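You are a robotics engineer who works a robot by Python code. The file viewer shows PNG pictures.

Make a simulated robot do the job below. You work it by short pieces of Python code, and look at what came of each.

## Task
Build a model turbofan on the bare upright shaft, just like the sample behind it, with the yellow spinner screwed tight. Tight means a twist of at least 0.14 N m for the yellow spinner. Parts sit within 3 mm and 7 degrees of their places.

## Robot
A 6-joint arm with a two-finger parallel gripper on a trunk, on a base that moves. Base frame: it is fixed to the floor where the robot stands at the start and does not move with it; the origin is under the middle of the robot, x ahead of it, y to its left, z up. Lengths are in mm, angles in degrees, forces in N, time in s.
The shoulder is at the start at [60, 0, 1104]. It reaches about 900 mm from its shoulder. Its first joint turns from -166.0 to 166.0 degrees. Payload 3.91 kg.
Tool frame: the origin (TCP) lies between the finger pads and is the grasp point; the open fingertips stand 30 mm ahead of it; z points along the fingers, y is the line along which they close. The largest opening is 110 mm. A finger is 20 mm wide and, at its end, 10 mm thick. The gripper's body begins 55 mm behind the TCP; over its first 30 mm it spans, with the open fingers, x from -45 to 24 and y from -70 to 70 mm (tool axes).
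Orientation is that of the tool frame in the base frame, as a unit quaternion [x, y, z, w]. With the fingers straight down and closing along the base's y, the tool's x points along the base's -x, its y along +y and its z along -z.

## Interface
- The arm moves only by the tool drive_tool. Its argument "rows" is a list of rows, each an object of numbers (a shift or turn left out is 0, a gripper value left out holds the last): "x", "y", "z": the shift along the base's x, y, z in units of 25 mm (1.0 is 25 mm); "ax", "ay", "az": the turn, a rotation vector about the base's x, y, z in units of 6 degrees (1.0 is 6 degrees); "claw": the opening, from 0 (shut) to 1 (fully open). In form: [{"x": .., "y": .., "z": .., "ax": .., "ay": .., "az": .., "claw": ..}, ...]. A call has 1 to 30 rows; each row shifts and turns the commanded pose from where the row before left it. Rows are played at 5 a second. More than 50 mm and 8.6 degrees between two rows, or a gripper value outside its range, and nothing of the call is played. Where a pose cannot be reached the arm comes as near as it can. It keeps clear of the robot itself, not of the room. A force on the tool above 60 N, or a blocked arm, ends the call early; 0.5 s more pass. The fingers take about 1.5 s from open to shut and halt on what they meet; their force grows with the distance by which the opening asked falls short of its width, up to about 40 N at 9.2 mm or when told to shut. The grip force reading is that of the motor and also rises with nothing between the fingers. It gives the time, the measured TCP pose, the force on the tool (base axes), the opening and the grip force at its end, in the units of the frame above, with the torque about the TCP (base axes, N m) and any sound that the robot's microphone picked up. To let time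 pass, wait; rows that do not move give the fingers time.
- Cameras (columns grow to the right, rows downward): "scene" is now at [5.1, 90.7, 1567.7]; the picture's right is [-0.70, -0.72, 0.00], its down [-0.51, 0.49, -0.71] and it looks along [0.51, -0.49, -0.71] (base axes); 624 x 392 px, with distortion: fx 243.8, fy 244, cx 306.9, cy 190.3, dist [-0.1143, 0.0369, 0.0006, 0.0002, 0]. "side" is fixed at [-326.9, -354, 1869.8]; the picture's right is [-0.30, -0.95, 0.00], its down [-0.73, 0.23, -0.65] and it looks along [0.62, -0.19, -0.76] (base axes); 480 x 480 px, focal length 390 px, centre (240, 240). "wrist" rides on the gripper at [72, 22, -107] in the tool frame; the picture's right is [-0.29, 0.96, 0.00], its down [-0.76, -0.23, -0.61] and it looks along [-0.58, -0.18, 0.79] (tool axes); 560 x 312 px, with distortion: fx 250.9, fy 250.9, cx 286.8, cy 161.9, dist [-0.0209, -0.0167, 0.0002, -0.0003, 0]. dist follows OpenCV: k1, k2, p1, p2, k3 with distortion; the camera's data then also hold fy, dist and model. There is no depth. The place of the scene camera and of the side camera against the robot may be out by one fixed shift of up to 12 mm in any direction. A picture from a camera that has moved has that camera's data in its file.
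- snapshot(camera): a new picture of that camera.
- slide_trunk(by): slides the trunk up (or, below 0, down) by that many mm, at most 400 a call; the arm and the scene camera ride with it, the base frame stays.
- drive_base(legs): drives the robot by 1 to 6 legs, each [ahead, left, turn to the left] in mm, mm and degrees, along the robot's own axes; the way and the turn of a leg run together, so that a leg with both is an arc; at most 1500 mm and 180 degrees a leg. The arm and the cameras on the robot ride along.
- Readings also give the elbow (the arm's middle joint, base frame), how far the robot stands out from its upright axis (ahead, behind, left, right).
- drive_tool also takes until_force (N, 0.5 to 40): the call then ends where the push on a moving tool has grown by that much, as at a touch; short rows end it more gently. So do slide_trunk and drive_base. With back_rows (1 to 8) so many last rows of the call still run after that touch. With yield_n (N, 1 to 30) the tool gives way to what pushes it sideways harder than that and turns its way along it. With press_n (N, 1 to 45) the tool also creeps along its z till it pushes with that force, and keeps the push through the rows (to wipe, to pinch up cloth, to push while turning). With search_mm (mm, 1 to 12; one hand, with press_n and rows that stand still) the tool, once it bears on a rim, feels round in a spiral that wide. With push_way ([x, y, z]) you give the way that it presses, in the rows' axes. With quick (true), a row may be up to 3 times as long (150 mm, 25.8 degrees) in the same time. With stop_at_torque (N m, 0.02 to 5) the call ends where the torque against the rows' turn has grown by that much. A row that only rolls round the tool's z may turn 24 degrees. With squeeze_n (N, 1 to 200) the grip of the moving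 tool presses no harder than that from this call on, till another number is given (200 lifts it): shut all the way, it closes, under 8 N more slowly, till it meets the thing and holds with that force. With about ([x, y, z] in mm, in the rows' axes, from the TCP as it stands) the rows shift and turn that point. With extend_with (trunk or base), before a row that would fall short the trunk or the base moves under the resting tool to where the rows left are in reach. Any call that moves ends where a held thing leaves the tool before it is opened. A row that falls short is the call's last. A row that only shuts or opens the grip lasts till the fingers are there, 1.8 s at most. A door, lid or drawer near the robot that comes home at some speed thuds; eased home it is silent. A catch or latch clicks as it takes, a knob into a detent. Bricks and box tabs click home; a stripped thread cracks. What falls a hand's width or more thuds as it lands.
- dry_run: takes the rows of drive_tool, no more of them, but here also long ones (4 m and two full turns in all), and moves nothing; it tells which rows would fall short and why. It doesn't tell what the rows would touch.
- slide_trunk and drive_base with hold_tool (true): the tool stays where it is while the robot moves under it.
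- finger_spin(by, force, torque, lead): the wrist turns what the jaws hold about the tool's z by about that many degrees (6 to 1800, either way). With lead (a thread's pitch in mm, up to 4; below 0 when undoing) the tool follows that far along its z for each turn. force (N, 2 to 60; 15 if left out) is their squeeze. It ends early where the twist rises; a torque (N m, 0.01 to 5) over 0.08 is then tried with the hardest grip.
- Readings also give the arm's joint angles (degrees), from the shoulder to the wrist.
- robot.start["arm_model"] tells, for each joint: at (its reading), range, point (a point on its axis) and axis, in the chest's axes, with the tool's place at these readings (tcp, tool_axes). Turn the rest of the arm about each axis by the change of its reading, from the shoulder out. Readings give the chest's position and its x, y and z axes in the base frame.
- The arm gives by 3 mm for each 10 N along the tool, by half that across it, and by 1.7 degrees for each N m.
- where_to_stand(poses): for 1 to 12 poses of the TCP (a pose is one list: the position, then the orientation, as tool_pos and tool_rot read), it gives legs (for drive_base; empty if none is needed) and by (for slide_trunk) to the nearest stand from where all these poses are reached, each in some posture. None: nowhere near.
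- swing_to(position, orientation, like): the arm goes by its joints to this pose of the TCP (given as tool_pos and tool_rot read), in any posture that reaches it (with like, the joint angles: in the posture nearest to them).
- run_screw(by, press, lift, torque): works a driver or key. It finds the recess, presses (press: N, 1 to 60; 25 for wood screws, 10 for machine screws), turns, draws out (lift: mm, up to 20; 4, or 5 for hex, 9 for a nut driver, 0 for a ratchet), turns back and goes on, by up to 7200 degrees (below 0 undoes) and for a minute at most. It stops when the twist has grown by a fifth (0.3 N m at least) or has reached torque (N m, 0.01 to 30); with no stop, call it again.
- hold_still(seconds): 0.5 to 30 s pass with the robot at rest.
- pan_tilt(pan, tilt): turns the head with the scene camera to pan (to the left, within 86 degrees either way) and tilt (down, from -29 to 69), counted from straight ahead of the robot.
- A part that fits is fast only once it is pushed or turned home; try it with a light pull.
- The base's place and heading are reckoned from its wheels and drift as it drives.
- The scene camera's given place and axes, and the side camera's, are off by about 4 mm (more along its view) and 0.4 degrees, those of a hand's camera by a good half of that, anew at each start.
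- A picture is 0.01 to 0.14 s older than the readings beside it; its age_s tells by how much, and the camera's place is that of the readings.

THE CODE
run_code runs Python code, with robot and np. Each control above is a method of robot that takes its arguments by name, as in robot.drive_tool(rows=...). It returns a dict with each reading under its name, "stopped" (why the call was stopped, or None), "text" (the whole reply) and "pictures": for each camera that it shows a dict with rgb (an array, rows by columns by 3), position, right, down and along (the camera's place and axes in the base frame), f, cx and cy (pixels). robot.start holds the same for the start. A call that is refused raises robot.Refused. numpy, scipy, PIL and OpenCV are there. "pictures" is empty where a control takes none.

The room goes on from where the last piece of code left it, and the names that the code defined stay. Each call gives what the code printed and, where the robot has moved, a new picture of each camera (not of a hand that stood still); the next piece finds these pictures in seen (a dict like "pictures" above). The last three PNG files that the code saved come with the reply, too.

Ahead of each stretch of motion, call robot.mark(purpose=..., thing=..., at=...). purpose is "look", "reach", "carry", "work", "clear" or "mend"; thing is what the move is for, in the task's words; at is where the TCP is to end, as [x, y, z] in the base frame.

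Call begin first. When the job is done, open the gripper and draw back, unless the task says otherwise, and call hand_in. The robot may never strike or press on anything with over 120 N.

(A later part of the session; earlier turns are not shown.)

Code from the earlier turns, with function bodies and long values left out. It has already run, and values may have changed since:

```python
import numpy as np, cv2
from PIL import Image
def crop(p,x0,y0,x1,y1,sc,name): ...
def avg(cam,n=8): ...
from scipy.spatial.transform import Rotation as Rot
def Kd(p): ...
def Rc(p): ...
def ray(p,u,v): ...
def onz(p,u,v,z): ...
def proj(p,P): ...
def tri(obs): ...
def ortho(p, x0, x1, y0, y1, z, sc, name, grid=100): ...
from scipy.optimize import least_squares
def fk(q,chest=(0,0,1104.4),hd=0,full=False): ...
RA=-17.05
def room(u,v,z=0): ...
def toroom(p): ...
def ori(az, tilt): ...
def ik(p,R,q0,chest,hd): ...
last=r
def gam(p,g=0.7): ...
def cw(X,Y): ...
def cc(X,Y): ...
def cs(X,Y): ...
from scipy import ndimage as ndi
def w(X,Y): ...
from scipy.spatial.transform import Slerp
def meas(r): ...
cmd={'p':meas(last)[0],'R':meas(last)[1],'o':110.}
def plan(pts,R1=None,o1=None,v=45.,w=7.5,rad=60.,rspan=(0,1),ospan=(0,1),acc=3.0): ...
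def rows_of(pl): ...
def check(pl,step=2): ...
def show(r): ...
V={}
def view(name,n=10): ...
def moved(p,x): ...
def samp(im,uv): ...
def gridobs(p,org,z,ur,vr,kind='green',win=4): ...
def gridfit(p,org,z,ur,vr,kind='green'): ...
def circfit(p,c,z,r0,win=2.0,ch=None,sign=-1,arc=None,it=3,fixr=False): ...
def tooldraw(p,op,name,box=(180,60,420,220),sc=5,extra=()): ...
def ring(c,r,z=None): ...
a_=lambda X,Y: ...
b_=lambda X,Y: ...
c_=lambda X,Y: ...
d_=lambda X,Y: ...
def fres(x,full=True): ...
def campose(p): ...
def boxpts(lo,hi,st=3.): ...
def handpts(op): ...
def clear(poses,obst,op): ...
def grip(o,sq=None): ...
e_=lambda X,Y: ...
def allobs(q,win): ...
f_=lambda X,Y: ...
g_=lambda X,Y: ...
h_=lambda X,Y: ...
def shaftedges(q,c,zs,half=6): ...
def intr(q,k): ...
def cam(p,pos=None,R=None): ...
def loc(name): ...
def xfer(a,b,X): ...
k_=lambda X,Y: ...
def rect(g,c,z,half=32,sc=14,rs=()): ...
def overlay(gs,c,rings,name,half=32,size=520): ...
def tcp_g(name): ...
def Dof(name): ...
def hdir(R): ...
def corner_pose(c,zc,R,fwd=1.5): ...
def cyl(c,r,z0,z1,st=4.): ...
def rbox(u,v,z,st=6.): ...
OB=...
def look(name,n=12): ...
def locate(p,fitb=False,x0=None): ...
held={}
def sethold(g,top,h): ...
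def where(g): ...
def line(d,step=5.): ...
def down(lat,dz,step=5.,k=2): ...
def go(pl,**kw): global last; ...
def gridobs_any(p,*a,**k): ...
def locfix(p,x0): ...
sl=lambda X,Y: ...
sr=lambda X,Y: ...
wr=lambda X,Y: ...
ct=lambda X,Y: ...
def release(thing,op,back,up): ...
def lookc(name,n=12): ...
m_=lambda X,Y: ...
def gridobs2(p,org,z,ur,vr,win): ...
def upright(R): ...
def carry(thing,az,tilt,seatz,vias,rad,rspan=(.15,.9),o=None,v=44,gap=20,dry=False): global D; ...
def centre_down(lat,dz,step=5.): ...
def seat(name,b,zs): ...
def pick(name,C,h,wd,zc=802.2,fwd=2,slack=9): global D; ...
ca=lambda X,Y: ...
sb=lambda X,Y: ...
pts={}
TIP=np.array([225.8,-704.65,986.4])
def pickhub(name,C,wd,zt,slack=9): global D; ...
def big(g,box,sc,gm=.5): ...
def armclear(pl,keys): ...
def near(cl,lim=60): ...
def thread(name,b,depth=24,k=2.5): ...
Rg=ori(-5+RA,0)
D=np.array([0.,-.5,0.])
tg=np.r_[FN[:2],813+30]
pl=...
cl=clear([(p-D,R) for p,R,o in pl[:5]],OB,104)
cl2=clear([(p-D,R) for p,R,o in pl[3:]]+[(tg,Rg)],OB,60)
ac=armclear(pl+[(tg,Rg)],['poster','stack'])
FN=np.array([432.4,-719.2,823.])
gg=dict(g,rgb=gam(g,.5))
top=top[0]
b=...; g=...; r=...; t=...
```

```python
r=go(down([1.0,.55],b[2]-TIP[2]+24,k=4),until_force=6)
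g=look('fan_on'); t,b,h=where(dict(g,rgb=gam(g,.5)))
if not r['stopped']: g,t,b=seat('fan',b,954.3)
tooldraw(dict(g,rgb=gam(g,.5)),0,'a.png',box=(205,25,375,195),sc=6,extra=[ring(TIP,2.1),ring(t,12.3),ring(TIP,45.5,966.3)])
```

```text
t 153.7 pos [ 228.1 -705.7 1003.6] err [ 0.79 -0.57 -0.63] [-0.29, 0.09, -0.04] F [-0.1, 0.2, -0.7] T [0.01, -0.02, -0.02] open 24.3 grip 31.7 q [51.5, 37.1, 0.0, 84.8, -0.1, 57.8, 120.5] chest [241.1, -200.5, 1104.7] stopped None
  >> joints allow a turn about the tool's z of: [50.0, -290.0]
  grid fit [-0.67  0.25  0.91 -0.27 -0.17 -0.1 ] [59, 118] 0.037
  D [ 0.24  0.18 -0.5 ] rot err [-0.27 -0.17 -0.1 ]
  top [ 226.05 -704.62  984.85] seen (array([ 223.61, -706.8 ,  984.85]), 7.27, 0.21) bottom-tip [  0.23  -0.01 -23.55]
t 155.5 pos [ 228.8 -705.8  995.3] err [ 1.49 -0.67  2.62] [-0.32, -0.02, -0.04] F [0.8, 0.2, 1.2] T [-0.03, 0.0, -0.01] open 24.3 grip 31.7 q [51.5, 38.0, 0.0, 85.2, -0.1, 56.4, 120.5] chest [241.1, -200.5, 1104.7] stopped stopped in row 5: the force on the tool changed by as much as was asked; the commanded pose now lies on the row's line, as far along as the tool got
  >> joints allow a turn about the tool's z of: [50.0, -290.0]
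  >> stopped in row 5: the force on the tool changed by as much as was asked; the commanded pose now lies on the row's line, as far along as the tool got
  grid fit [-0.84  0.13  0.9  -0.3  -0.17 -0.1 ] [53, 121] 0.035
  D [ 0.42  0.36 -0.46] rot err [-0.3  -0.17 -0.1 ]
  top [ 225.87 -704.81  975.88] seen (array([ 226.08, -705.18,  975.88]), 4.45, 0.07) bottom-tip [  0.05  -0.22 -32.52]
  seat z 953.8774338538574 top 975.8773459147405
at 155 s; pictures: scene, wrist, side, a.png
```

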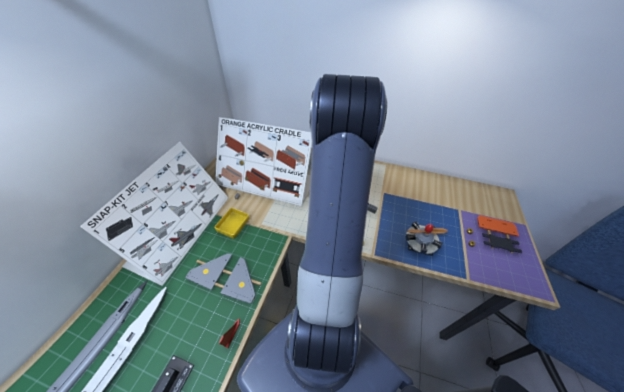

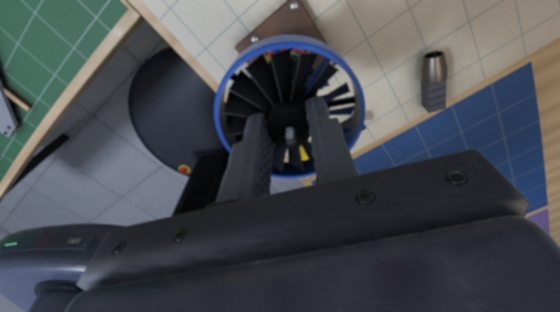

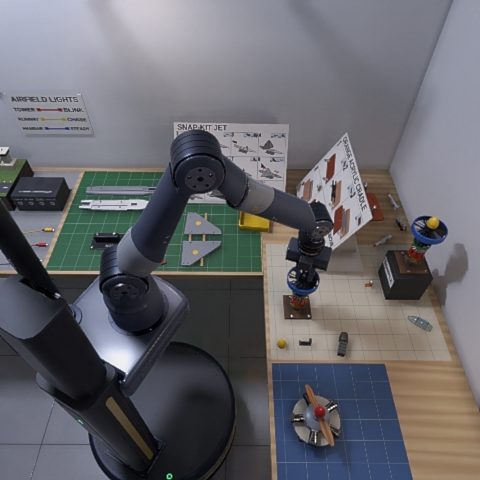

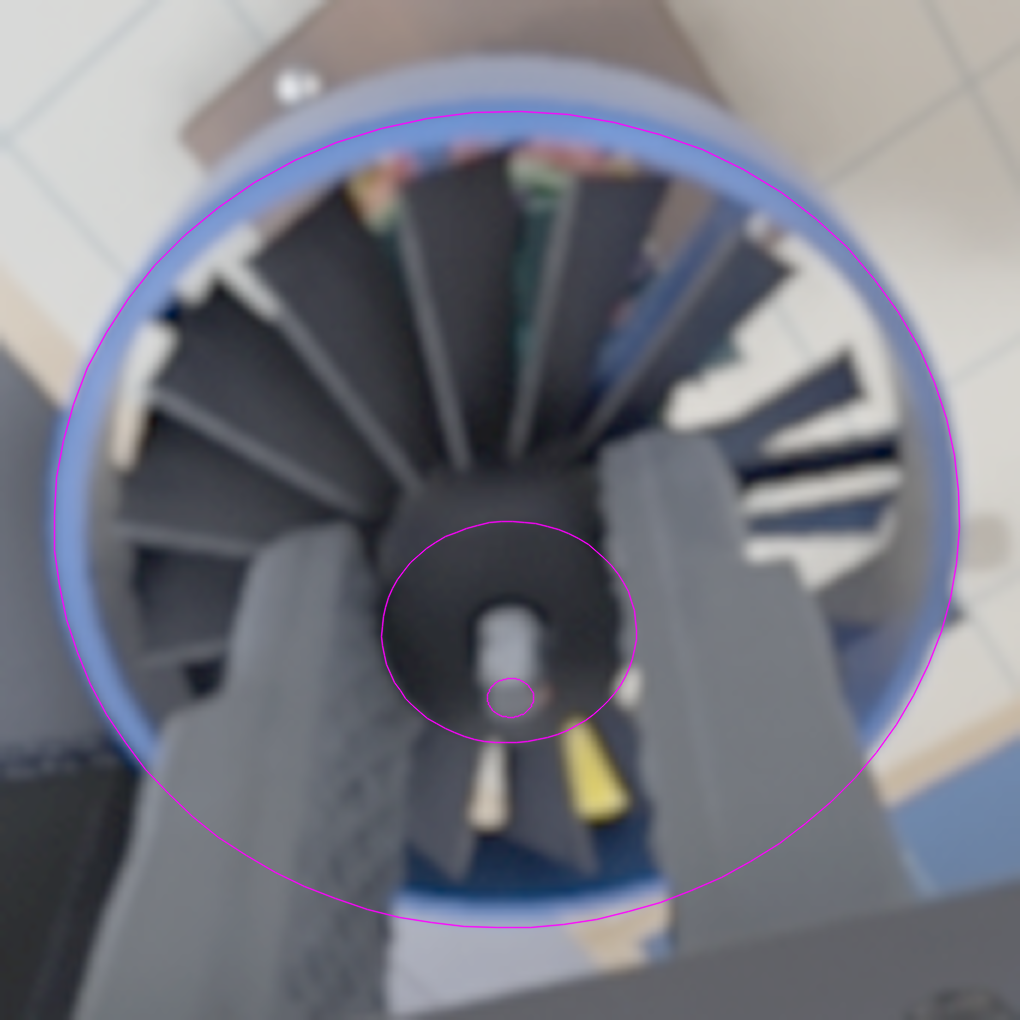

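```python
from scipy.spatial import ConvexHull
def spin_pts(c,z0,r,h1,H):
    a=np.linspace(0,np.pi/2,14)
    return np.vstack([ring(c,r,z0)]+[ring(c,r*np.cos(t),z0+h1+(H-h1)*np.sin(t)) for t in a])
def yedge(g,c,z0):
    rgb=g['rgb'].astype(float); y=(rgb[...,0]+rgb[...,1])/2-rgb[...,2]
    c0=proj(g,[c[0],c[1],z0+12])[0]; out=[]; t=np.arange(4,45,.1)
    for a in np.radians(np.arange(0,360,5)):
        d=np.array([np.cos(a),np.sin(a)]); pr=samp(y,c0+t[:,None]*d); i=np.argmax(pr<18)
        if i<40 or i>len(t)-30: continue
        lv=(pr[i-35]+pr[i+20])/2; j=i-35+np.argmax(pr[i-35:]<lv); out.append(c0+t[j]*d)
    return np.array(out)
def sil(g,E,X):
    H=ConvexHull(proj(g,X)); return (E@H.equations[:,:2].T+H.equations[:,2]).max(1)
gs=[V['green_pre']['g'],V['green_held']['g']]; Es=[yedge(q,pts['spin'],801) for q in gs]
rr=least_squares(lambda x:np.concatenate([sil(q,E,spin_pts(x[:2],801,*x[2:])) for q,E in zip(gs,Es)]+[[(x[3]-8)*.1]]),np.r_[pts['spin'][:2],13,8,29],loss='cauchy',f_scale=.3,diff_step=1e-4); print(rr.x,np.median(np.abs(rr.fun)))
SP=np.r_[rr.x[:2],801]; SD=rr.x[2:]
OB.pop('spinner',None); OB['stack']=np.vstack([cyl(TIP,30,810,948),cyl(TIP,46,948,967),cyl(TIP,13,967,976)])
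r=release('black fan',36,0,36)
Rg=ori(66+RA,0); D=np.array([-.5,.3,0.]); tg=np.r_[SP[:2],802.3+30]
pl=plan([np.r_[tg[:2],1030]+room(-14,8),tg+D+[0,0,36]],Rg,38,v=36,w=8,rad=70,rspan=(0,.55))
cl=clear([(p-D,R) for p,R,o in pl]+[(tg,Rg)],OB,38); print(len(pl),near(cl)); check(pl,4); ac=armclear(pl+[(tg,Rg)],['poster','stack']); print(ac)
if min(min(cl[k].values()) for k in OB)>12 and min(ac.values())>25:
    robot.mark(purpose='reach',thing='yellow spinner',at=(tg+D).tolist())
    r=go(pl); g=look('spin_pre')
    gs.append(g); Es.append(yedge(g,SP,801))
    rr=least_squares(lambda x:np.concatenate([sil(q,E,spin_pts(x[:2],801,*x[2:])) for q,E in zip(gs,Es)]+[[(x[3]-8)*.1]]),rr.x,loss='cauchy',f_scale=.3,diff_step=1e-4); print(rr.x,np.median(np.abs(rr.fun)))
    SP=np.r_[rr.x[:2],801]; SD=rr.x[2:]
    overlay(gs,SP,[(SD[0],801),(SD[0],801+SD[1]),(1,801+SD[2])],'a.png',half=26)
```

```text
[ 123.53 -614.85   12.81    6.52   26.47] 0.21771859712413644
t 157.2 pos [ 229.9 -705.2 1031.4] err [ 2.59 -0.07  0.1 ] [-0.29, 0.09, -0.04] F [0.3, 1.0, -0.3] T [0.01, 0.02, 0.01] open 36.8 grip 0.0 q [51.4, 34.6, 0.0, 83.4, -0.1, 61.7, 120.6] chest [241.1, -200.5, 1104.7] stopped None
  >> joints allow a turn about the tool's z of: [50.0, -290.0]
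18 {'shaft': {'fing': 19.5, 'body': 61.1, 'cam': 105.7}, 'stack': {'fing': 25.4, 'body': 18.2, 'cam': 62.6}, 'gear': {'fing': 28.7, 'body': 49.3, 'cam': 140.3}}
0 [ 224.08 -702.25 1031.26] [ 52.06  34.39  83.92  -0.16  61.64 118.6 ] dq 2.0 0.0
4 [ 186.49 -668.85 1030.84] [57.53 30.99 89.51 -0.12 59.43 87.62] dq 9.1 0.0
8 [ 152.4  -638.57 1029.26] [63.06 28.56 93.66 -0.06 57.72 51.48] dq 9.1 0.0
12 [ 117.91 -608.45  988.18] [69.12 31.07 98.89 -0.02 50.01 16.74] dq 7.1 0.0
16 [ 122.66 -614.14  874.01] [68.18 46.69 99.99 -0.02 33.29 17.7 ] dq 2.5 0.0
17 [ 123.03 -614.55  868.3 ] [68.11 47.55 99.86 -0.02 32.56 17.77] dq 0.9 0.0
every row is in reach
{'poster': 234, 'stack': 54}
t 161.2 pos [ 124.2 -615.6  867. ] err [ 1.17 -1.05 -1.3 ] [-0.32, -0.4, 0.08] F [0.6, -0.4, -0.5] T [-0.01, 0.01, -0.01] open 37.6 grip 0.0 q [68.1, 47.6, 0.0, 99.7, 0.8, 32.5, 17.0] chest [240.7, -200.4, 1104.7] stopped None
  >> joints allow a turn about the tool's z of: [150.0, -190.0]
  grid fit [-1.92 -1.5   0.33 -0.09 -0.38  0.09] [0, 90] 0.025
  D [1.15 1.76 0.01] rot err [-0.09 -0.38  0.09]
[ 123.44 -615.05   12.77    7.8    26.36] 0.23085117809543476
at 161 s; pictures: scene, wrist, side, a.png
```

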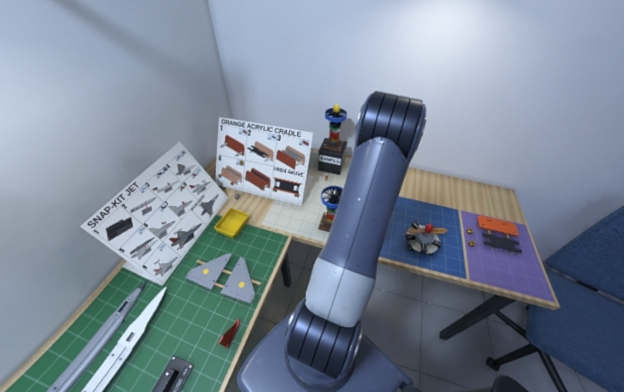

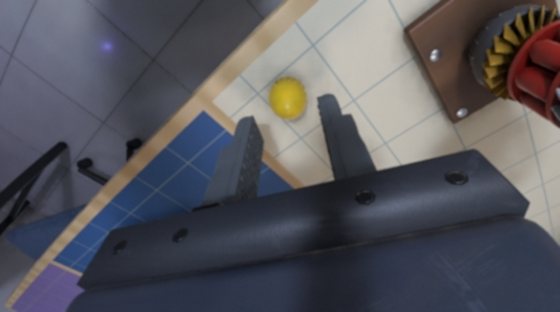

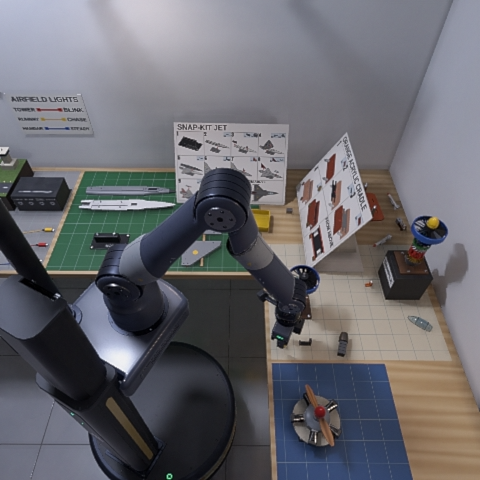

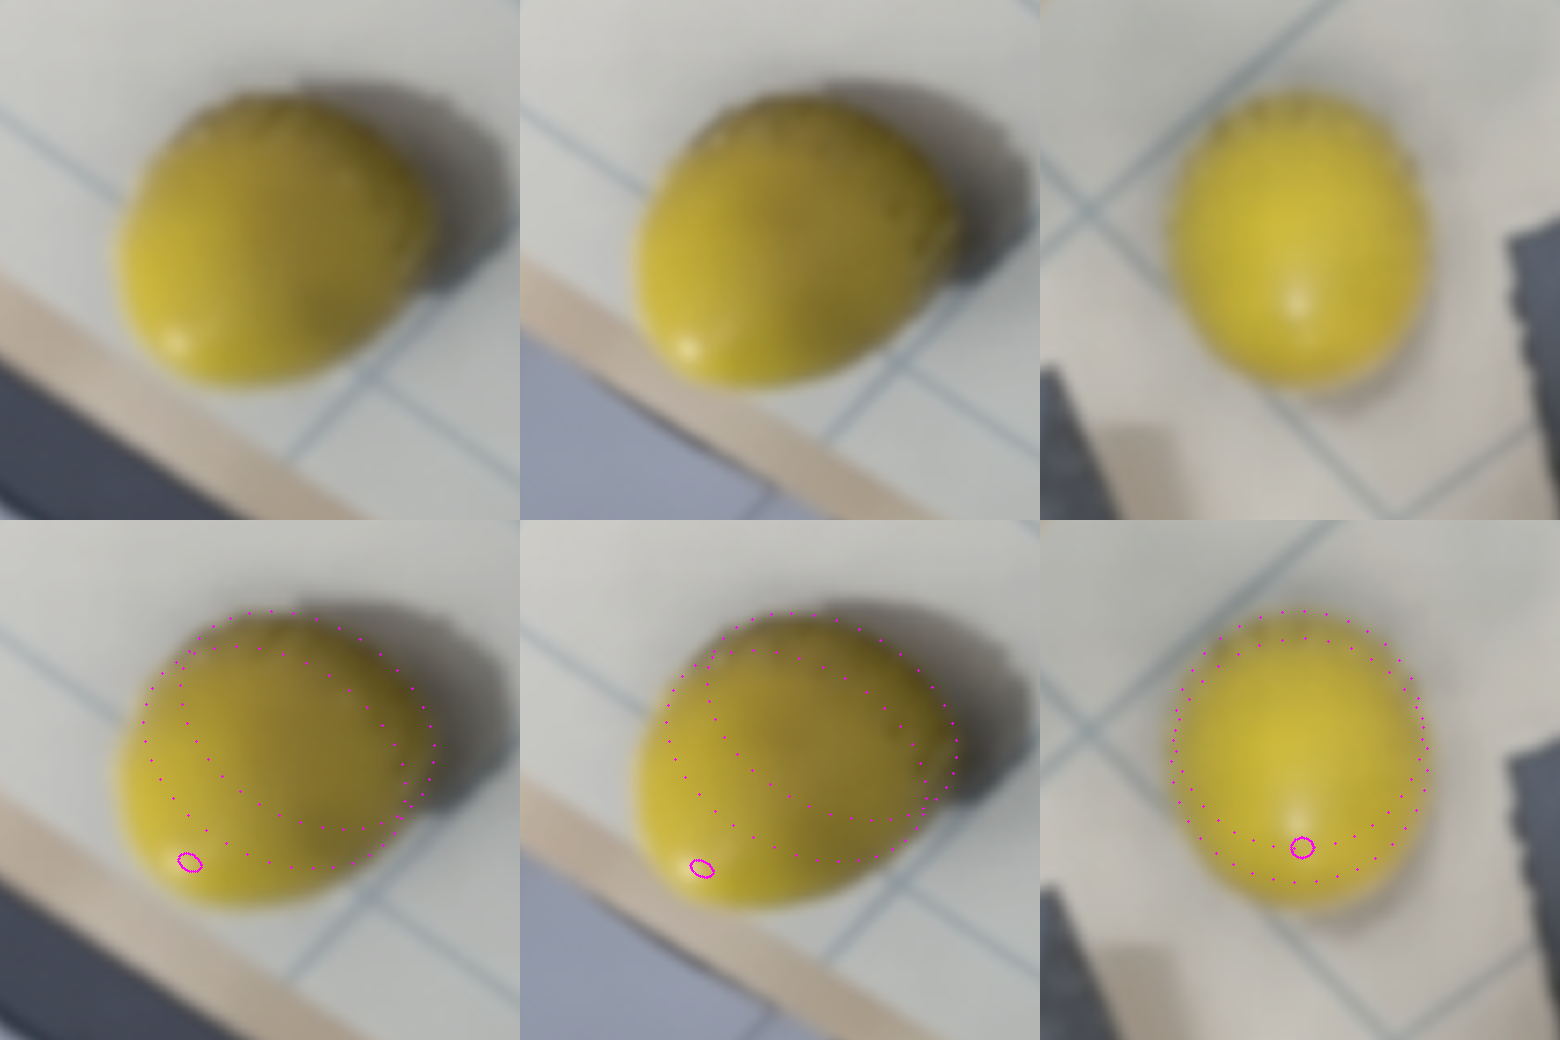

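```python
def spinfit(g,c,z0,mask=True):
    rgb=g['rgb'].astype(float); y=(rgb[...,0]+rgb[...,1])/2-rgb[...,2]
    X=spin_pts(c,z0,*SD); uv=proj(g,X); H=ConvexHull(uv); c0=uv[H.vertices].mean(0); E=[]
    for a in np.radians(np.arange(0,360,4)):
        d=np.array([np.cos(a),np.sin(a)]); den=H.equations[:,:2]@d; r0=np.min((-(H.equations[:,:2]@c0+H.equations[:,2])/den)[den>1e-9])
        if mask and (np.degrees(a)<mask or np.degrees(a)>360-mask-25): continue
        t=np.linspace(r0-4,r0+4,81); pr=ndi.gaussian_filter1d(samp(y,c0+t[:,None]*d),4); dd=-np.gradient(pr); wt=np.clip(dd-.6*dd.max(),0,None)+1e-12; E.append(c0+d*(wt@t)/wt.sum())
    E=np.array(E); rr=least_squares(lambda x:sil(g,E,spin_pts(x,z0,*SD)),np.array(c[:2]),loss='cauchy',f_scale=.3,diff_step=1e-5)
    return np.r_[rr.x,z0],round(float(np.median(np.abs(rr.fun))),2)
print(spinfit(V['spin_pre']['g'],SP,801,0))
RERR=Rot.from_rotvec(np.radians([-.15,-.3,0])).as_matrix()
D=Dof('spin_pre'); tg=np.r_[SP[:2],802.2+30]
r=go(plan([tg+D+[-.3,0,0]],RERR.T@Rg,33,v=12,acc=2))
g=look('spin_at'); print('in tool',(SP-g['tp'])@g['tR'],spinfit(g,SP,801,0),g['tR'][:,2].round(4).tolist())
e=(SP-g['tp'])@g['tR']
if abs(e[0])<.8 and abs(e[1])<2 and e[2]<32.6:
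    r=grip(15.5); g=look('spin_held'); c=spinfit(g,SP,801,45); print(c,(c[0]-g['tp'])@g['tR'])
tooldraw(dict(g,rgb=gam(g)),last['opening'],'a.png',box=(230,75,350,175),sc=9,extra=[ring(SP,12.8,801),ring(SP,12.8,809)])
```

```text
(array([ 123.33, -615.01,  801.  ]), 0.37)
t 162.7 pos [ 125.2 -614.1  830.1] err [ 0.91 -0.81 -2.11] [-0.05, -0.25, 0.08] F [0.9, -0.7, 0.3] T [0.0, 0.0, -0.03] open 34.6 grip 0.1 q [67.6, 53.1, 0.0, 99.1, -0.4, 27.8, 18.4] chest [240.7, -200.4, 1104.8] stopped None
  >> joints allow a turn about the tool's z of: [150.0, -190.0]
  grid fit [-0.91 -1.89 -0.59  0.1  -0.21  0.08] [0, 45] 0.024
  D [0.46 1.79 0.88] rot err [ 0.1  -0.21  0.08]
in tool [-0.31 -0.18 30.33] (array([ 123.33, -614.87,  801.  ]), 0.65) [-0.0016, 0.0044, -1.0]
t 163.2 pos [ 125.2 -614.5  830. ] err [ 0.91 -1.21 -2.21] [-0.05, -0.25, 0.23] F [1.1, 0.0, 1.5] T [0.01, -0.04, 0.05] open 24.9 grip 37.8 q [67.6, 53.1, 0.0, 99.0, -0.2, 27.9, 18.3] chest [240.8, -200.4, 1104.7] stopped None
  >> mean force: [0.02, -0.21, 1.53]
  >> joints allow a turn about the tool's z of: [150.0, -190.0]
  grid fit [-1.   -2.3  -0.52  0.12 -0.27  0.08] [0, 47] 0.029
  D [0.44 2.17 0.89] rot err [ 0.12 -0.27  0.08]
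(array([ 124.16, -615.16,  801.  ]), 0.41) [ 0.33  0.15 30.32]
at 163 s; pictures: scene, wrist, side, a.png
```

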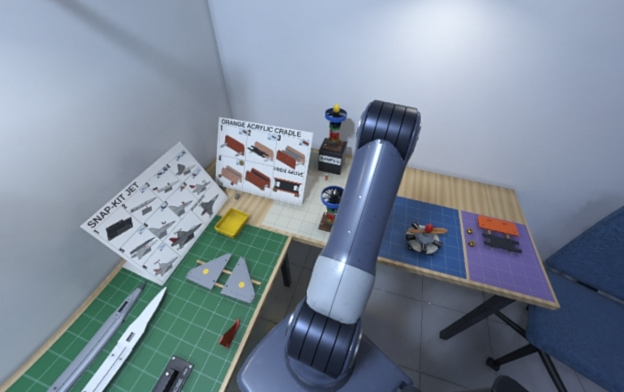

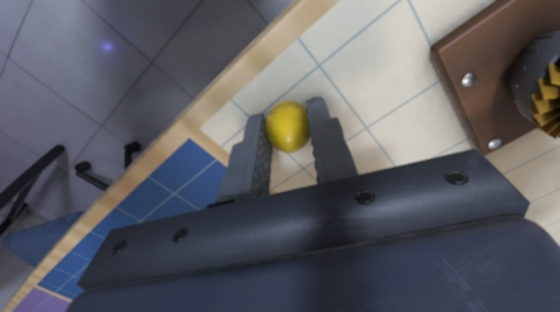

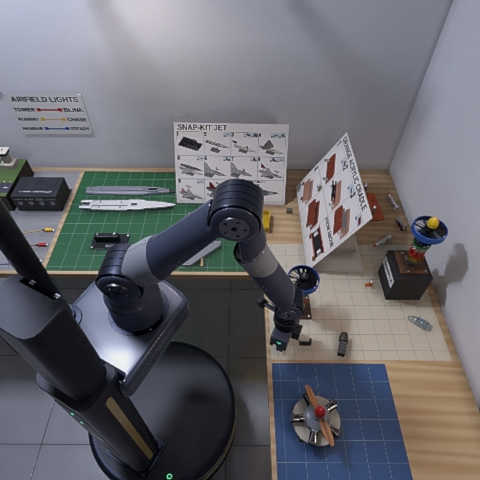

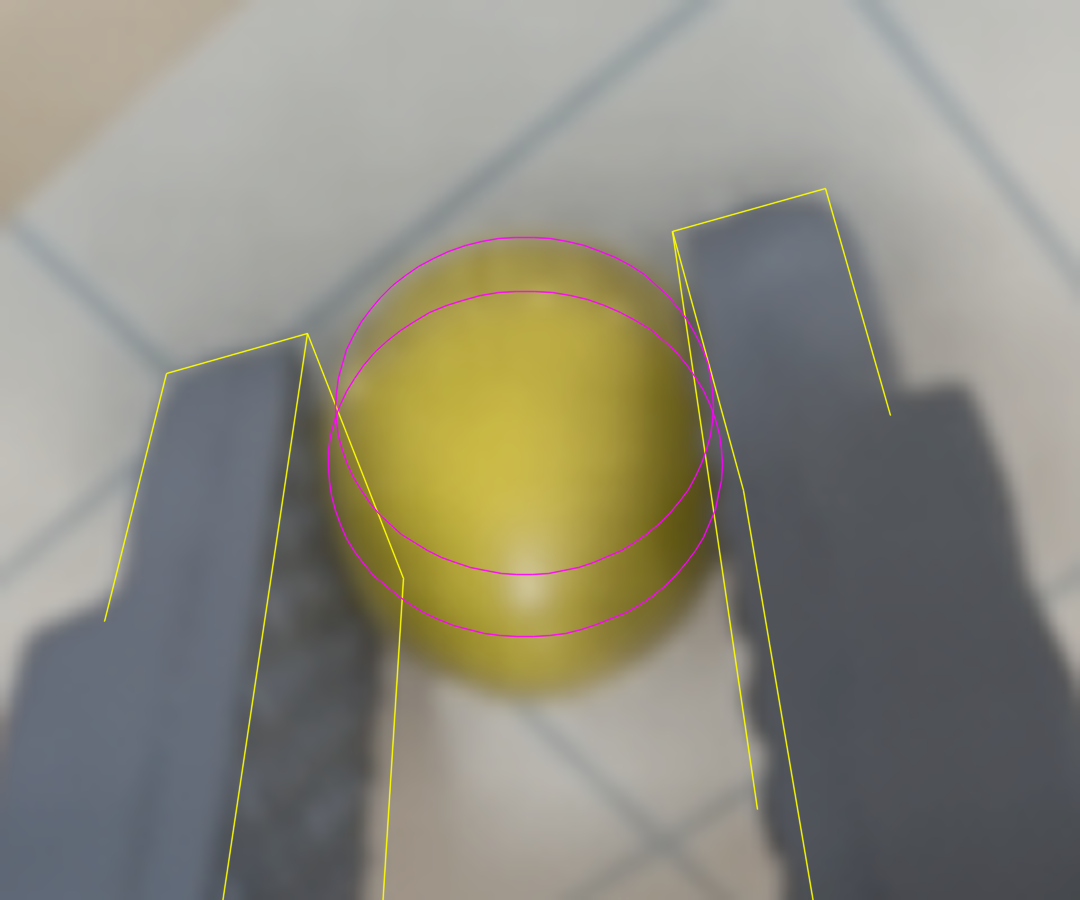

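```python
g=V['spin_held']['g']; sethold(g,np.r_[c[0][:2],827.4],26.4)
DS=np.array([0.,0.,0.]); RERR=Rot.from_rotvec(np.radians([-.15,-.25,0])).as_matrix()
pl=carry('yellow spinner',165,0,984,lambda ov:[np.r_[cmd['p'][:2],ov[2]+25]+room(-4,2),ov+[0,0,26]],[70,40],v=38,gap=9,rspan=(.33,.93),dry=True)
cl=clear([(p-D,R) for p,R,_ in pl],OB,26)
if min(cl['stack'].values())>12:
    r=carry('yellow spinner',165,0,984,lambda ov:[np.r_[cmd['p'][:2],ov[2]+25]+room(-4,2),ov+[0,0,26]],[70,40],v=38,gap=9,rspan=(.33,.93))
    g=look('spin_over'); b=g['tp']+g['tR']@held['bot']; print(b-TIP,spinfit(g,b,b[2],45),g['tR'][:,2].round(4).tolist())
    print('ring',circfit(g,TIP,966.3,45.8,2.5,ch=(0,-1,1)))
    tooldraw(dict(g,rgb=gam(g,.55)),0,'a.png',box=(205,15,375,175),sc=6,extra=[ring(TIP,2.1),ring(TIP,12.3,976),ring(TIP,4.4,976),ring(TIP,45.5,966.3),ring(b,12.8)])
```

```text
20 {'shaft': {'fing': 12.6, 'body': 61.2, 'cam': 106.6}, 'stack': {'fing': 19.6, 'body': 19.4, 'cam': 63.4}, 'gear': {'fing': 30.4, 'body': 55.4, 'cam': 146.0}}
on the way down {'shaft': {'fing': 9.1, 'body': 82.3, 'cam': 146.6}, 'poster': {'fing': 168.3, 'body': 147.9, 'cam': 288.8}, 'lowest': {'fing': 984.2, 'body': 1068.9, 'cam': 1109.1}}
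0 [ 124.2 -613.2  838.5] [67.82 51.91 99.51 -0.73 28.57 18.68] dq 1.2 0.0
2 [ 123.46 -612.49  888.79] [ 67.95  44.39 100.48  -0.6   35.12  18.4 ] dq 4.7 0.0
4 [ 122.41 -611.49  959.53] [68.14 34.68 99.73 -0.5  45.57 14.76] dq 5.0 0.0
6 [ 122.59 -611.63  996.04] [68.09 30.29 98.33 -0.5  51.37 -0.11] dq 7.4 0.0
8 [ 128.49 -616.92 1022.77] [ 67.    27.69  96.41  -0.52  55.89 -13.94] dq 6.8 0.0
10 [ 141.54 -628.67 1041.07] [ 64.68  26.68  94.03  -0.54  59.28 -26.53] dq 6.2 0.0
12 [ 159.23 -644.61 1049.6 ] [ 61.65  27.14  91.57  -0.56  61.27 -38.4 ] dq 5.9 0.0
14 [ 179.46 -662.84 1051.28] [ 58.37  28.62  89.    -0.58  62.36 -50.01] dq 5.8 0.0
16 [ 204.45 -685.37 1051.12] [ 54.59  30.89  85.53  -0.59  63.56 -61.12] dq 5.4 0.0
18 [ 226.14 -704.91 1032.01] [ 51.54  34.65  83.35  -0.61  62.   -64.4 ] dq 2.0 0.0
19 [ 226.14 -704.91 1025.72] [ 51.54  35.2   83.73  -0.61  61.07 -64.39] dq 0.9 0.0
every row is in reach
20 {'shaft': {'fing': 12.6, 'body': 61.2, 'cam': 106.6}, 'stack': {'fing': 19.6, 'body': 19.4, 'cam': 63.4}, 'gear': {'fing': 30.4, 'body': 55.4, 'cam': 146.0}}
on the way down {'shaft': {'fing': 9.1, 'body': 82.3, 'cam': 146.6}, 'poster': {'fing': 168.3, 'body': 147.9, 'cam': 288.8}, 'lowest': {'fing': 984.2, 'body': 1068.9, 'cam': 1109.1}}
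t 167.8 pos [ 228.1 -706.6 1023.6] err [ 1.96 -1.69 -2.12] [0.19, 0.01, 0.25] F [-0.2, 0.6, -0.3] T [0.02, -0.02, 0.01] open 24.9 grip 37.9 q [51.3, 35.6, 0.0, 83.4, -0.7, 61.1, -64.4] chest [241.1, -200.5, 1104.7] stopped None
  >> joints allow a turn about the tool's z of: [230.0, -100.0]
  grid fit [ 1.78 -1.72 -1.14  0.14  0.25  0.2 ] [163, 373] 0.037
  D [-1.49  1.29  1.49] rot err [0.14 0.25 0.2 ]
[ 1.22 -1.13  7.52] (array([ 227.46, -705.42,  993.92]), 0.44) [-0.0134, 0.0039, -0.9999]
ring (array([ 225.61, -704.68,  966.3 ]), 45.58, 0.06)
at 168 s; pictures: scene, wrist, side, a.png
```

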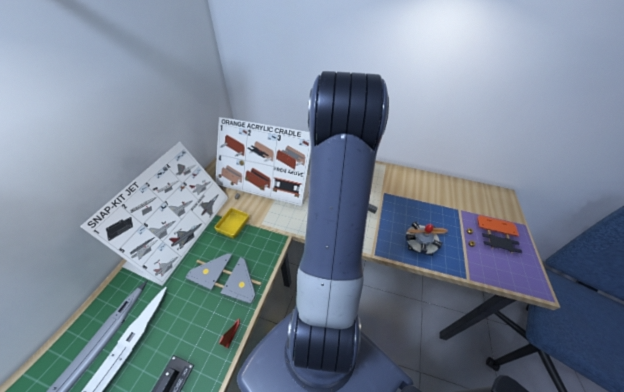

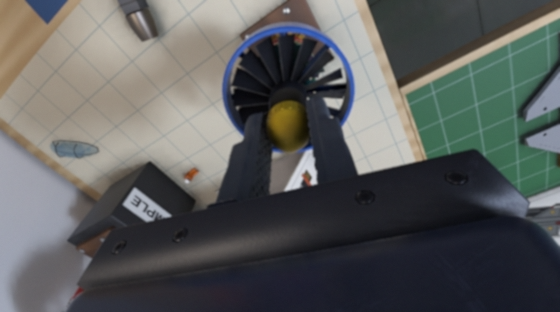

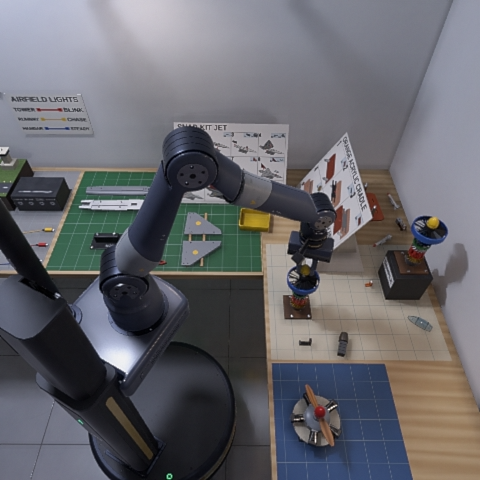

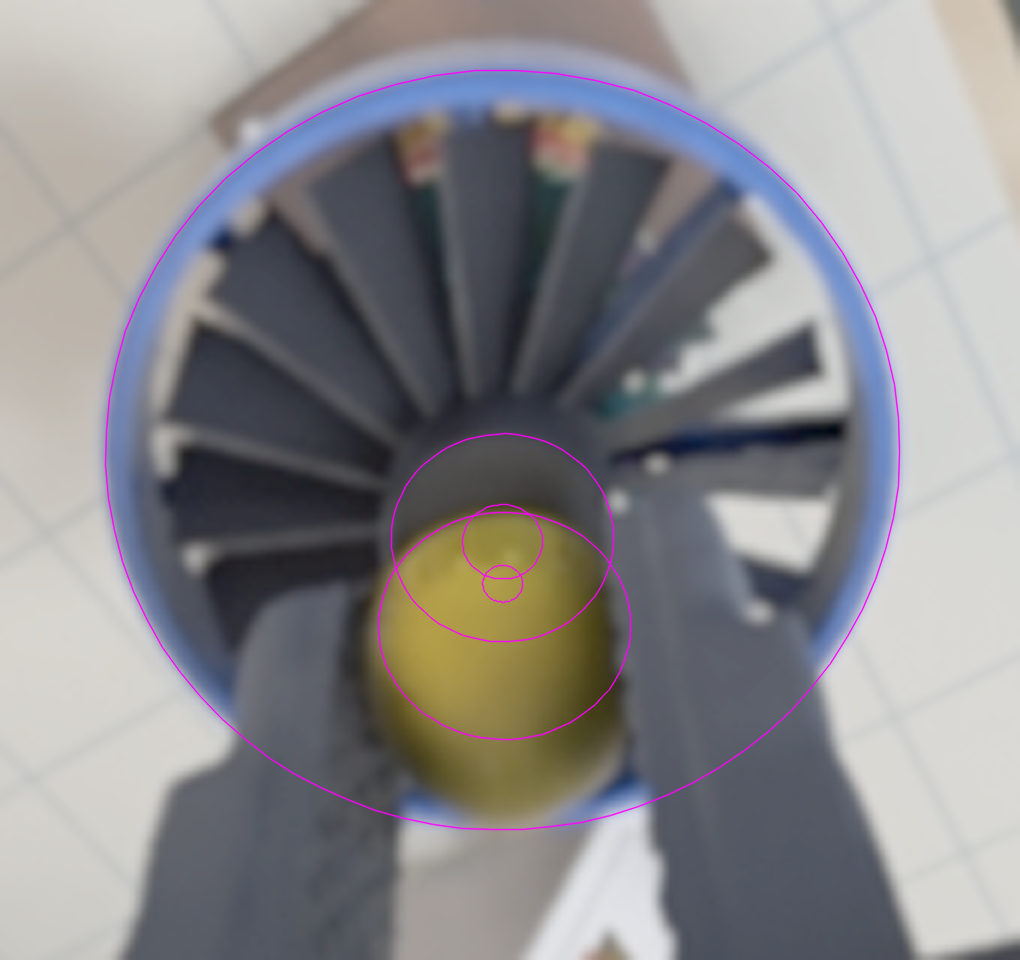

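```python
g=V['spin_over']['g']; b=g['tp']+g['tR']@held['bot']
dd=(np.array([227.3,-705.55,b[2]])-b)@g['tR']; held['bot']=held['bot']+dd; held['top']=held['top']+dd; print(held)
b=g['tp']+g['tR']@held['bot']
Rv=ori(165+RA,0)
end=cmd['p']+cmd['R']@held['bot']+(TIP+[0,0,2]-b)-Rv@held['bot']
sl_=Slerp([0,1],Rot.from_matrix([cmd['R'],Rv]))
r=go([(cmd['p']+(end-cmd['p'])*k,sl_(k).as_matrix(),None) for k in (.28,.56,.82,1)])
g=look('spin_near'); b=g['tp']+g['tR']@held['bot']; print('bottom-tip',b-TIP)
if np.linalg.norm((b-TIP)[:2])<.9:
    r=go(down((TIP-b)*.7,10,1.5,k=2),until_force=3)
    g=look('spin_on'); b=g['tp']+g['tR']@held['bot']; print('bottom-tip',b-TIP,spinfit(g,b,b[2],45))
tooldraw(dict(g,rgb=gam(g,.55)),0,'a.png',box=(205,15,375,175),sc=6,extra=[ring(TIP,2.1),ring(TIP,12.3,976),ring(TIP,45.5,966.3),ring(b,12.8)])
```

```text
{'top': array([0.3 , 0.4 , 3.92]), 'bot': array([ 0.21,  0.49, 30.32]), 'h': 26.4}
t 168.9 pos [ 227.  -704.8 1018.9] err [ 2.63 -0.83 -1.31] [0.25, 0.05, 0.36] F [0.6, 0.1, -0.4] T [-0.03, 0.03, 0.02] open 24.9 grip 37.9 q [51.7, 35.9, 0.0, 83.8, -0.2, 60.6, -65.1] chest [241.1, -200.5, 1104.7] stopped None
  >> joints allow a turn about the tool's z of: [230.0, -100.0]
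  grid fit [ 1.93 -1.8  -0.08  0.31  0.29  0.32] [158, 373] 0.035
  D [-1.7   0.95  0.62] rot err [0.31 0.29 0.32]
bottom-tip [0.2  0.42 2.87]
t 170.8 pos [ 227.5 -704.3 1010.1] err [ 3.27 -0.03 -0.11] [0.36, 0.02, 0.36] F [0.8, 1.9, 1.2] T [0.05, -0.04, -0.01] open 24.6 grip 37.0 q [51.8, 36.7, 0.0, 84.1, 0.0, 59.6, -65.3] chest [241.1, -200.2, 1104.7] stopped stopped in row 7: the force on the tool changed by as much as was asked; the commanded pose now lies on the row's line, as far along as the tool got
  >> joints allow a turn about the tool's z of: [230.0, -100.0]
  >> stopped in row 7: the force on the tool changed by as much as was asked; the commanded pose now lies on the row's line, as far along as the tool got
  grid fit [ 1.47 -1.54  2.11  0.38  0.19  0.37] [150, 354] 0.035
  D [-1.47  0.51 -1.59] rot err [0.38 0.19 0.37]
bottom-tip [-0.12  0.61 -5.02] (array([ 225.75, -703.84,  981.38]), 0.79)
at 171 s; pictures: scene, wrist, side, a.png
```

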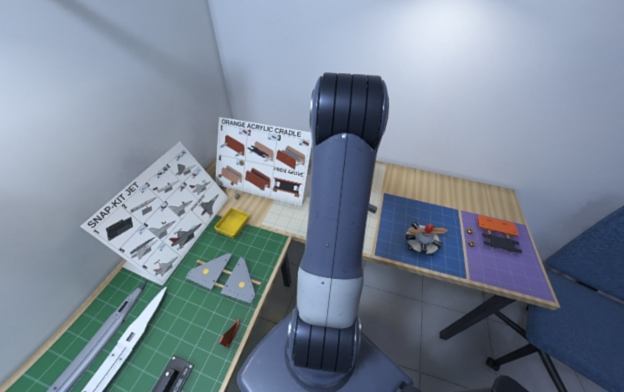

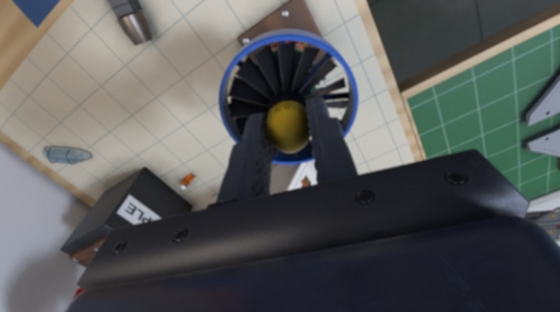

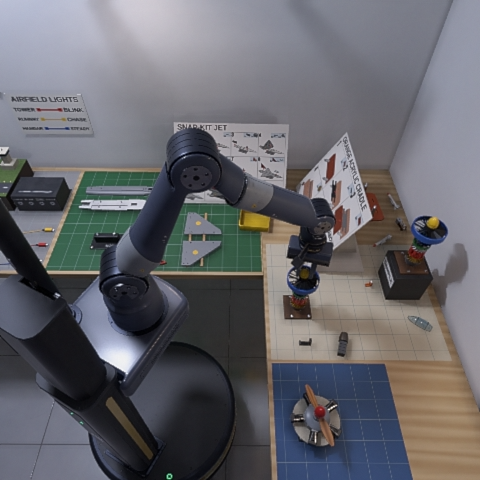

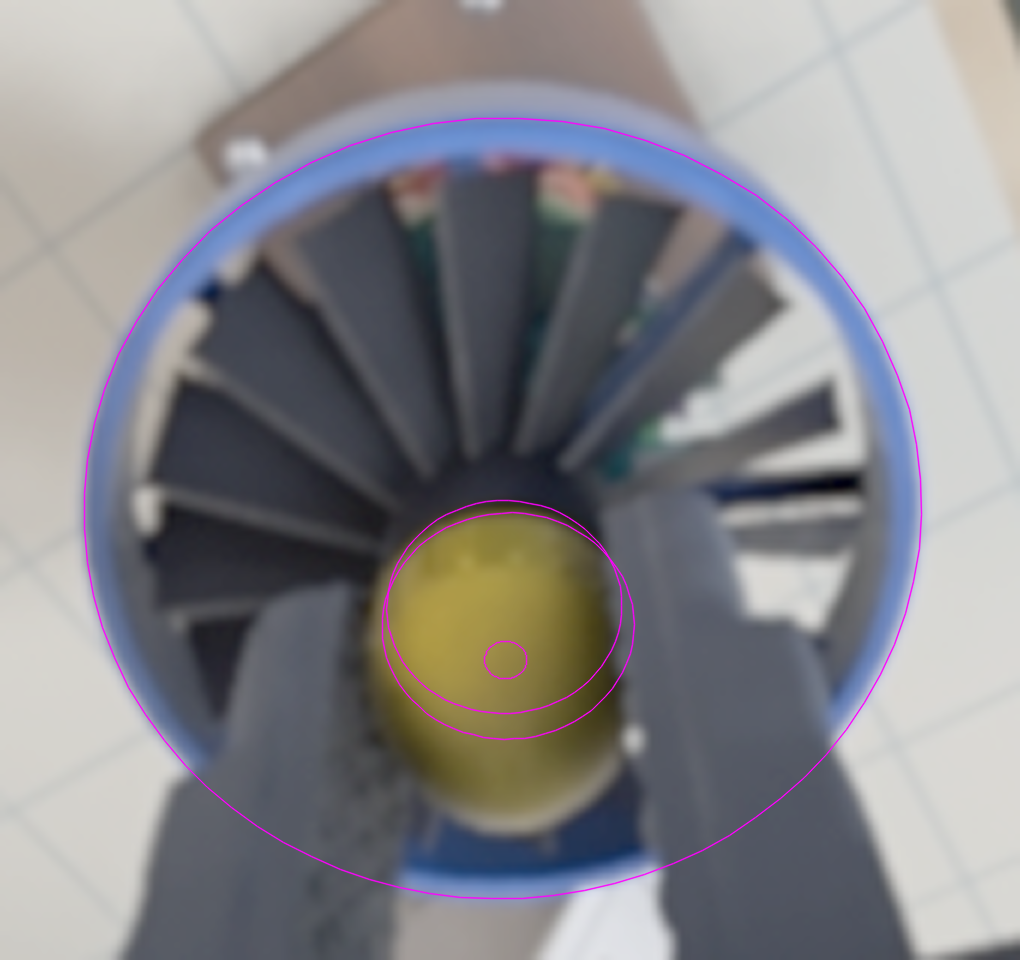

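```python
robot.mark(purpose='work',thing='yellow spinner',at=(cmd['p']-[0,0,4]).tolist())
r=robot.finger_spin(by=720,force=15,torque=0.2,lead=0.8); last=r
print(r['text'])
avg('wrist',6); p_=avg('wrist',2); cmd['p'],cmd['R']=campose(p_); cmd['o']=r['opening']; D=np.array([2.,0,-1.])
g=look('spin1'); print('tips',g['tp']+g['tR']@[0,0,30])
for z in (976,978,980,982): print(spinfit(g,TIP,z,30))
tooldraw(dict(g,rgb=gam(g,.55)),0,'a.png',box=(205,15,375,185),sc=6,extra=[ring(TIP,45.5,966.3),ring(TIP,12.8,981.4),ring(TIP,12.8,976)])
```

```text
clock: 198.6
tool_pos: [226.0, -705.0, 1009.0]
tool_rot: [0.961, -0.276, 0.002, -0.006]
ft_force: [-0.9, 0.2, 0.6]
mean force: [0.17, -0.33, -0.47]
torque: [0.01, 0.0, 0.0]
opening: 39.0
grasp_force: 0.0
joint angles: [51.9, 37.0, 0.0, 84.0, 0.4, 59.6, 114.7]
elbow: [259.7, -434.0, 1412.5]
trunk travel left (down, up): [-544.0, 46.0]
robot x, y, heading: [244.4, -203.6, -45.1]
stands out: [451.0, 296.0, 296.0, 427.0]
chest position: [241.1, -200.5, 1104.7]
chest axes: [[0.7046, -0.7096, -0.0004], [0.7096, 0.7046, 0.0004], [0.0, -0.0006, 1.0]]
head pan, tilt: [-44.1, 45.0]
fingers rolled: 720.0
strokes: 5
  grid fit [-2.14 -1.29  3.15  0.17 -0.02 -0.  ] [34, 126] 0.036
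  D [ 2.1   0.98 -3.3 ] rot err [ 0.17 -0.02 -0.  ]
tips [ 225.58 -704.65  979.83]
(array([ 225.55, -703.77,  976.  ]), 0.52)
(array([ 226.01, -704.69,  978.  ]), 0.42)
(array([ 226.48, -705.57,  980.  ]), 0.26)
(array([ 226.94, -706.05,  982.  ]), 0.2)
at 199 s; pictures: scene, wrist, side, a.png
```

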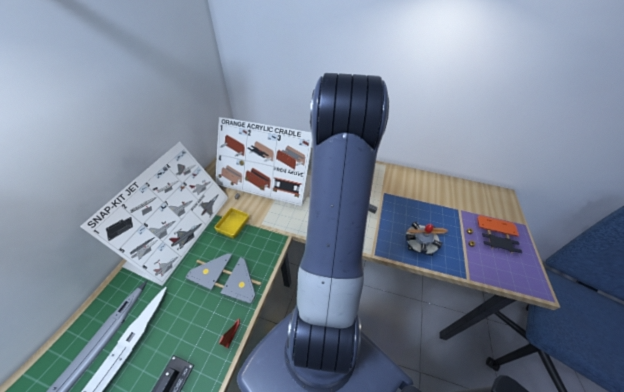

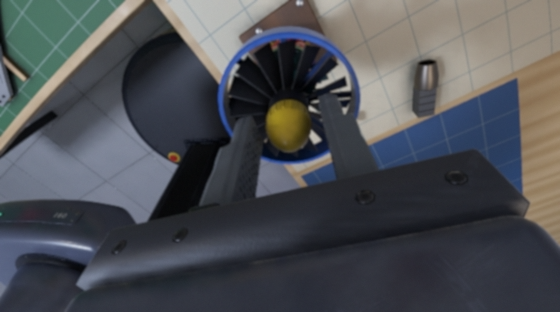

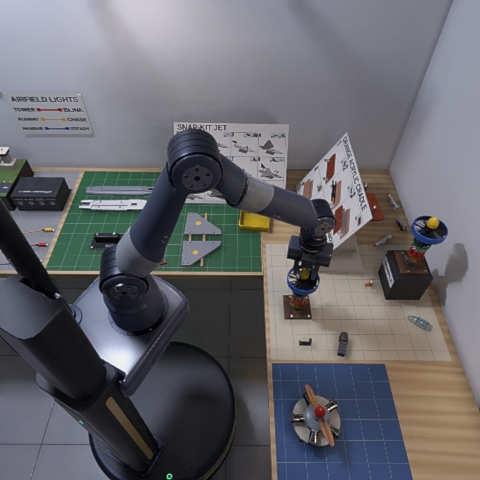

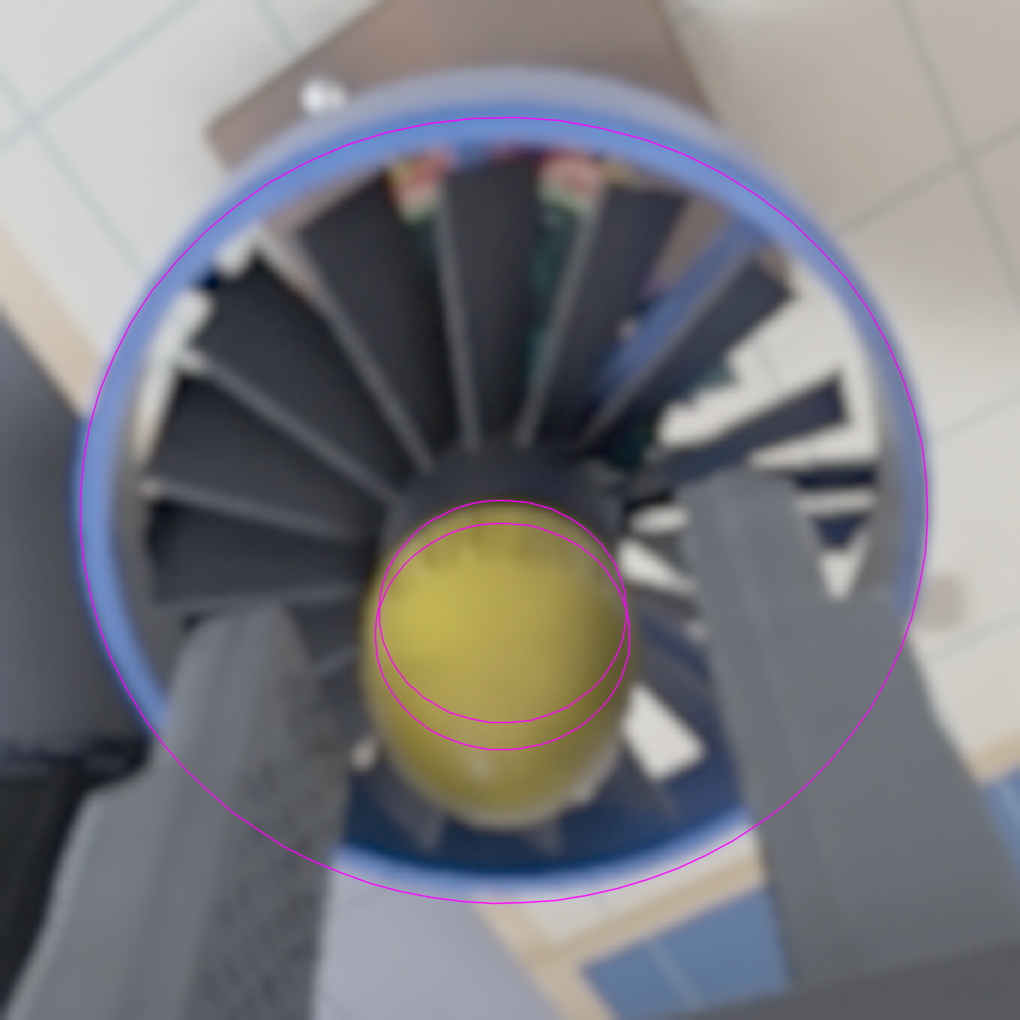

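```python
r=robot.finger_spin(by=900,force=15,torque=0.2,lead=1.1); last=r
print(r['text'])
avg('wrist',6); p_=avg('wrist',2); cmd['p'],cmd['R']=campose(p_); cmd['o']=r['opening']; D=np.array([2.,0,-1.])
g=look('spin2'); print('tips',g['tp']+g['tR']@[0,0,30])
for z in (974,976,978,980): print(spinfit(g,TIP,z,30))
tooldraw(dict(g,rgb=gam(g,.55)),0,'a.png',box=(205,15,375,185),sc=6,extra=[ring(TIP,45.5,966.3),ring(TIP,12.8,981.4),ring(TIP,12.8,976)])
```

```text
clock: 242.5
tool_pos: [226.0, -704.6, 1008.5]
tool_rot: [0.707, 0.707, 0.005, -0.002]
ft_force: [-0.6, 0.1, -0.5]
mean force: [-0.01, -0.46, 0.54]
torque: [0.04, -0.04, -0.01]
opening: 39.8
grasp_force: 0.1
joint angles: [51.8, 37.0, 0.0, 84.1, 0.2, 59.5, -7.1]
elbow: [259.7, -434.0, 1412.5]
trunk travel left (down, up): [-544.0, 46.0]
robot x, y, heading: [244.4, -203.6, -45.1]
stands out: [405.0, 296.0, 296.0, 425.0]
chest position: [241.1, -200.5, 1104.7]
chest axes: [[0.7046, -0.7096, -0.0004], [0.7096, 0.7046, 0.0004], [0.0, -0.0006, 1.0]]
head pan, tilt: [-44.1, 45.0]
fingers rolled: 715.0
strokes: 7
stopped: the twist at the wrist rose to the torque asked for
  grid fit [-0.25 -1.72  2.26  0.05  0.08  0.01] [0, 169] 0.044
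  D [ 0.39  1.63 -2.23] rot err [0.05 0.08 0.01]
tips [ 225.82 -704.75  979.29]
(array([ 225.64, -705.84,  974.  ]), 0.35)
(array([ 225.97, -705.05,  976.  ]), 0.24)
(array([ 226.31, -704.3 ,  978.  ]), 0.3)
(array([ 226.56, -703.5 ,  980.  ]), 0.25)
at 242 s; pictures: scene, wrist, side, a.png
```

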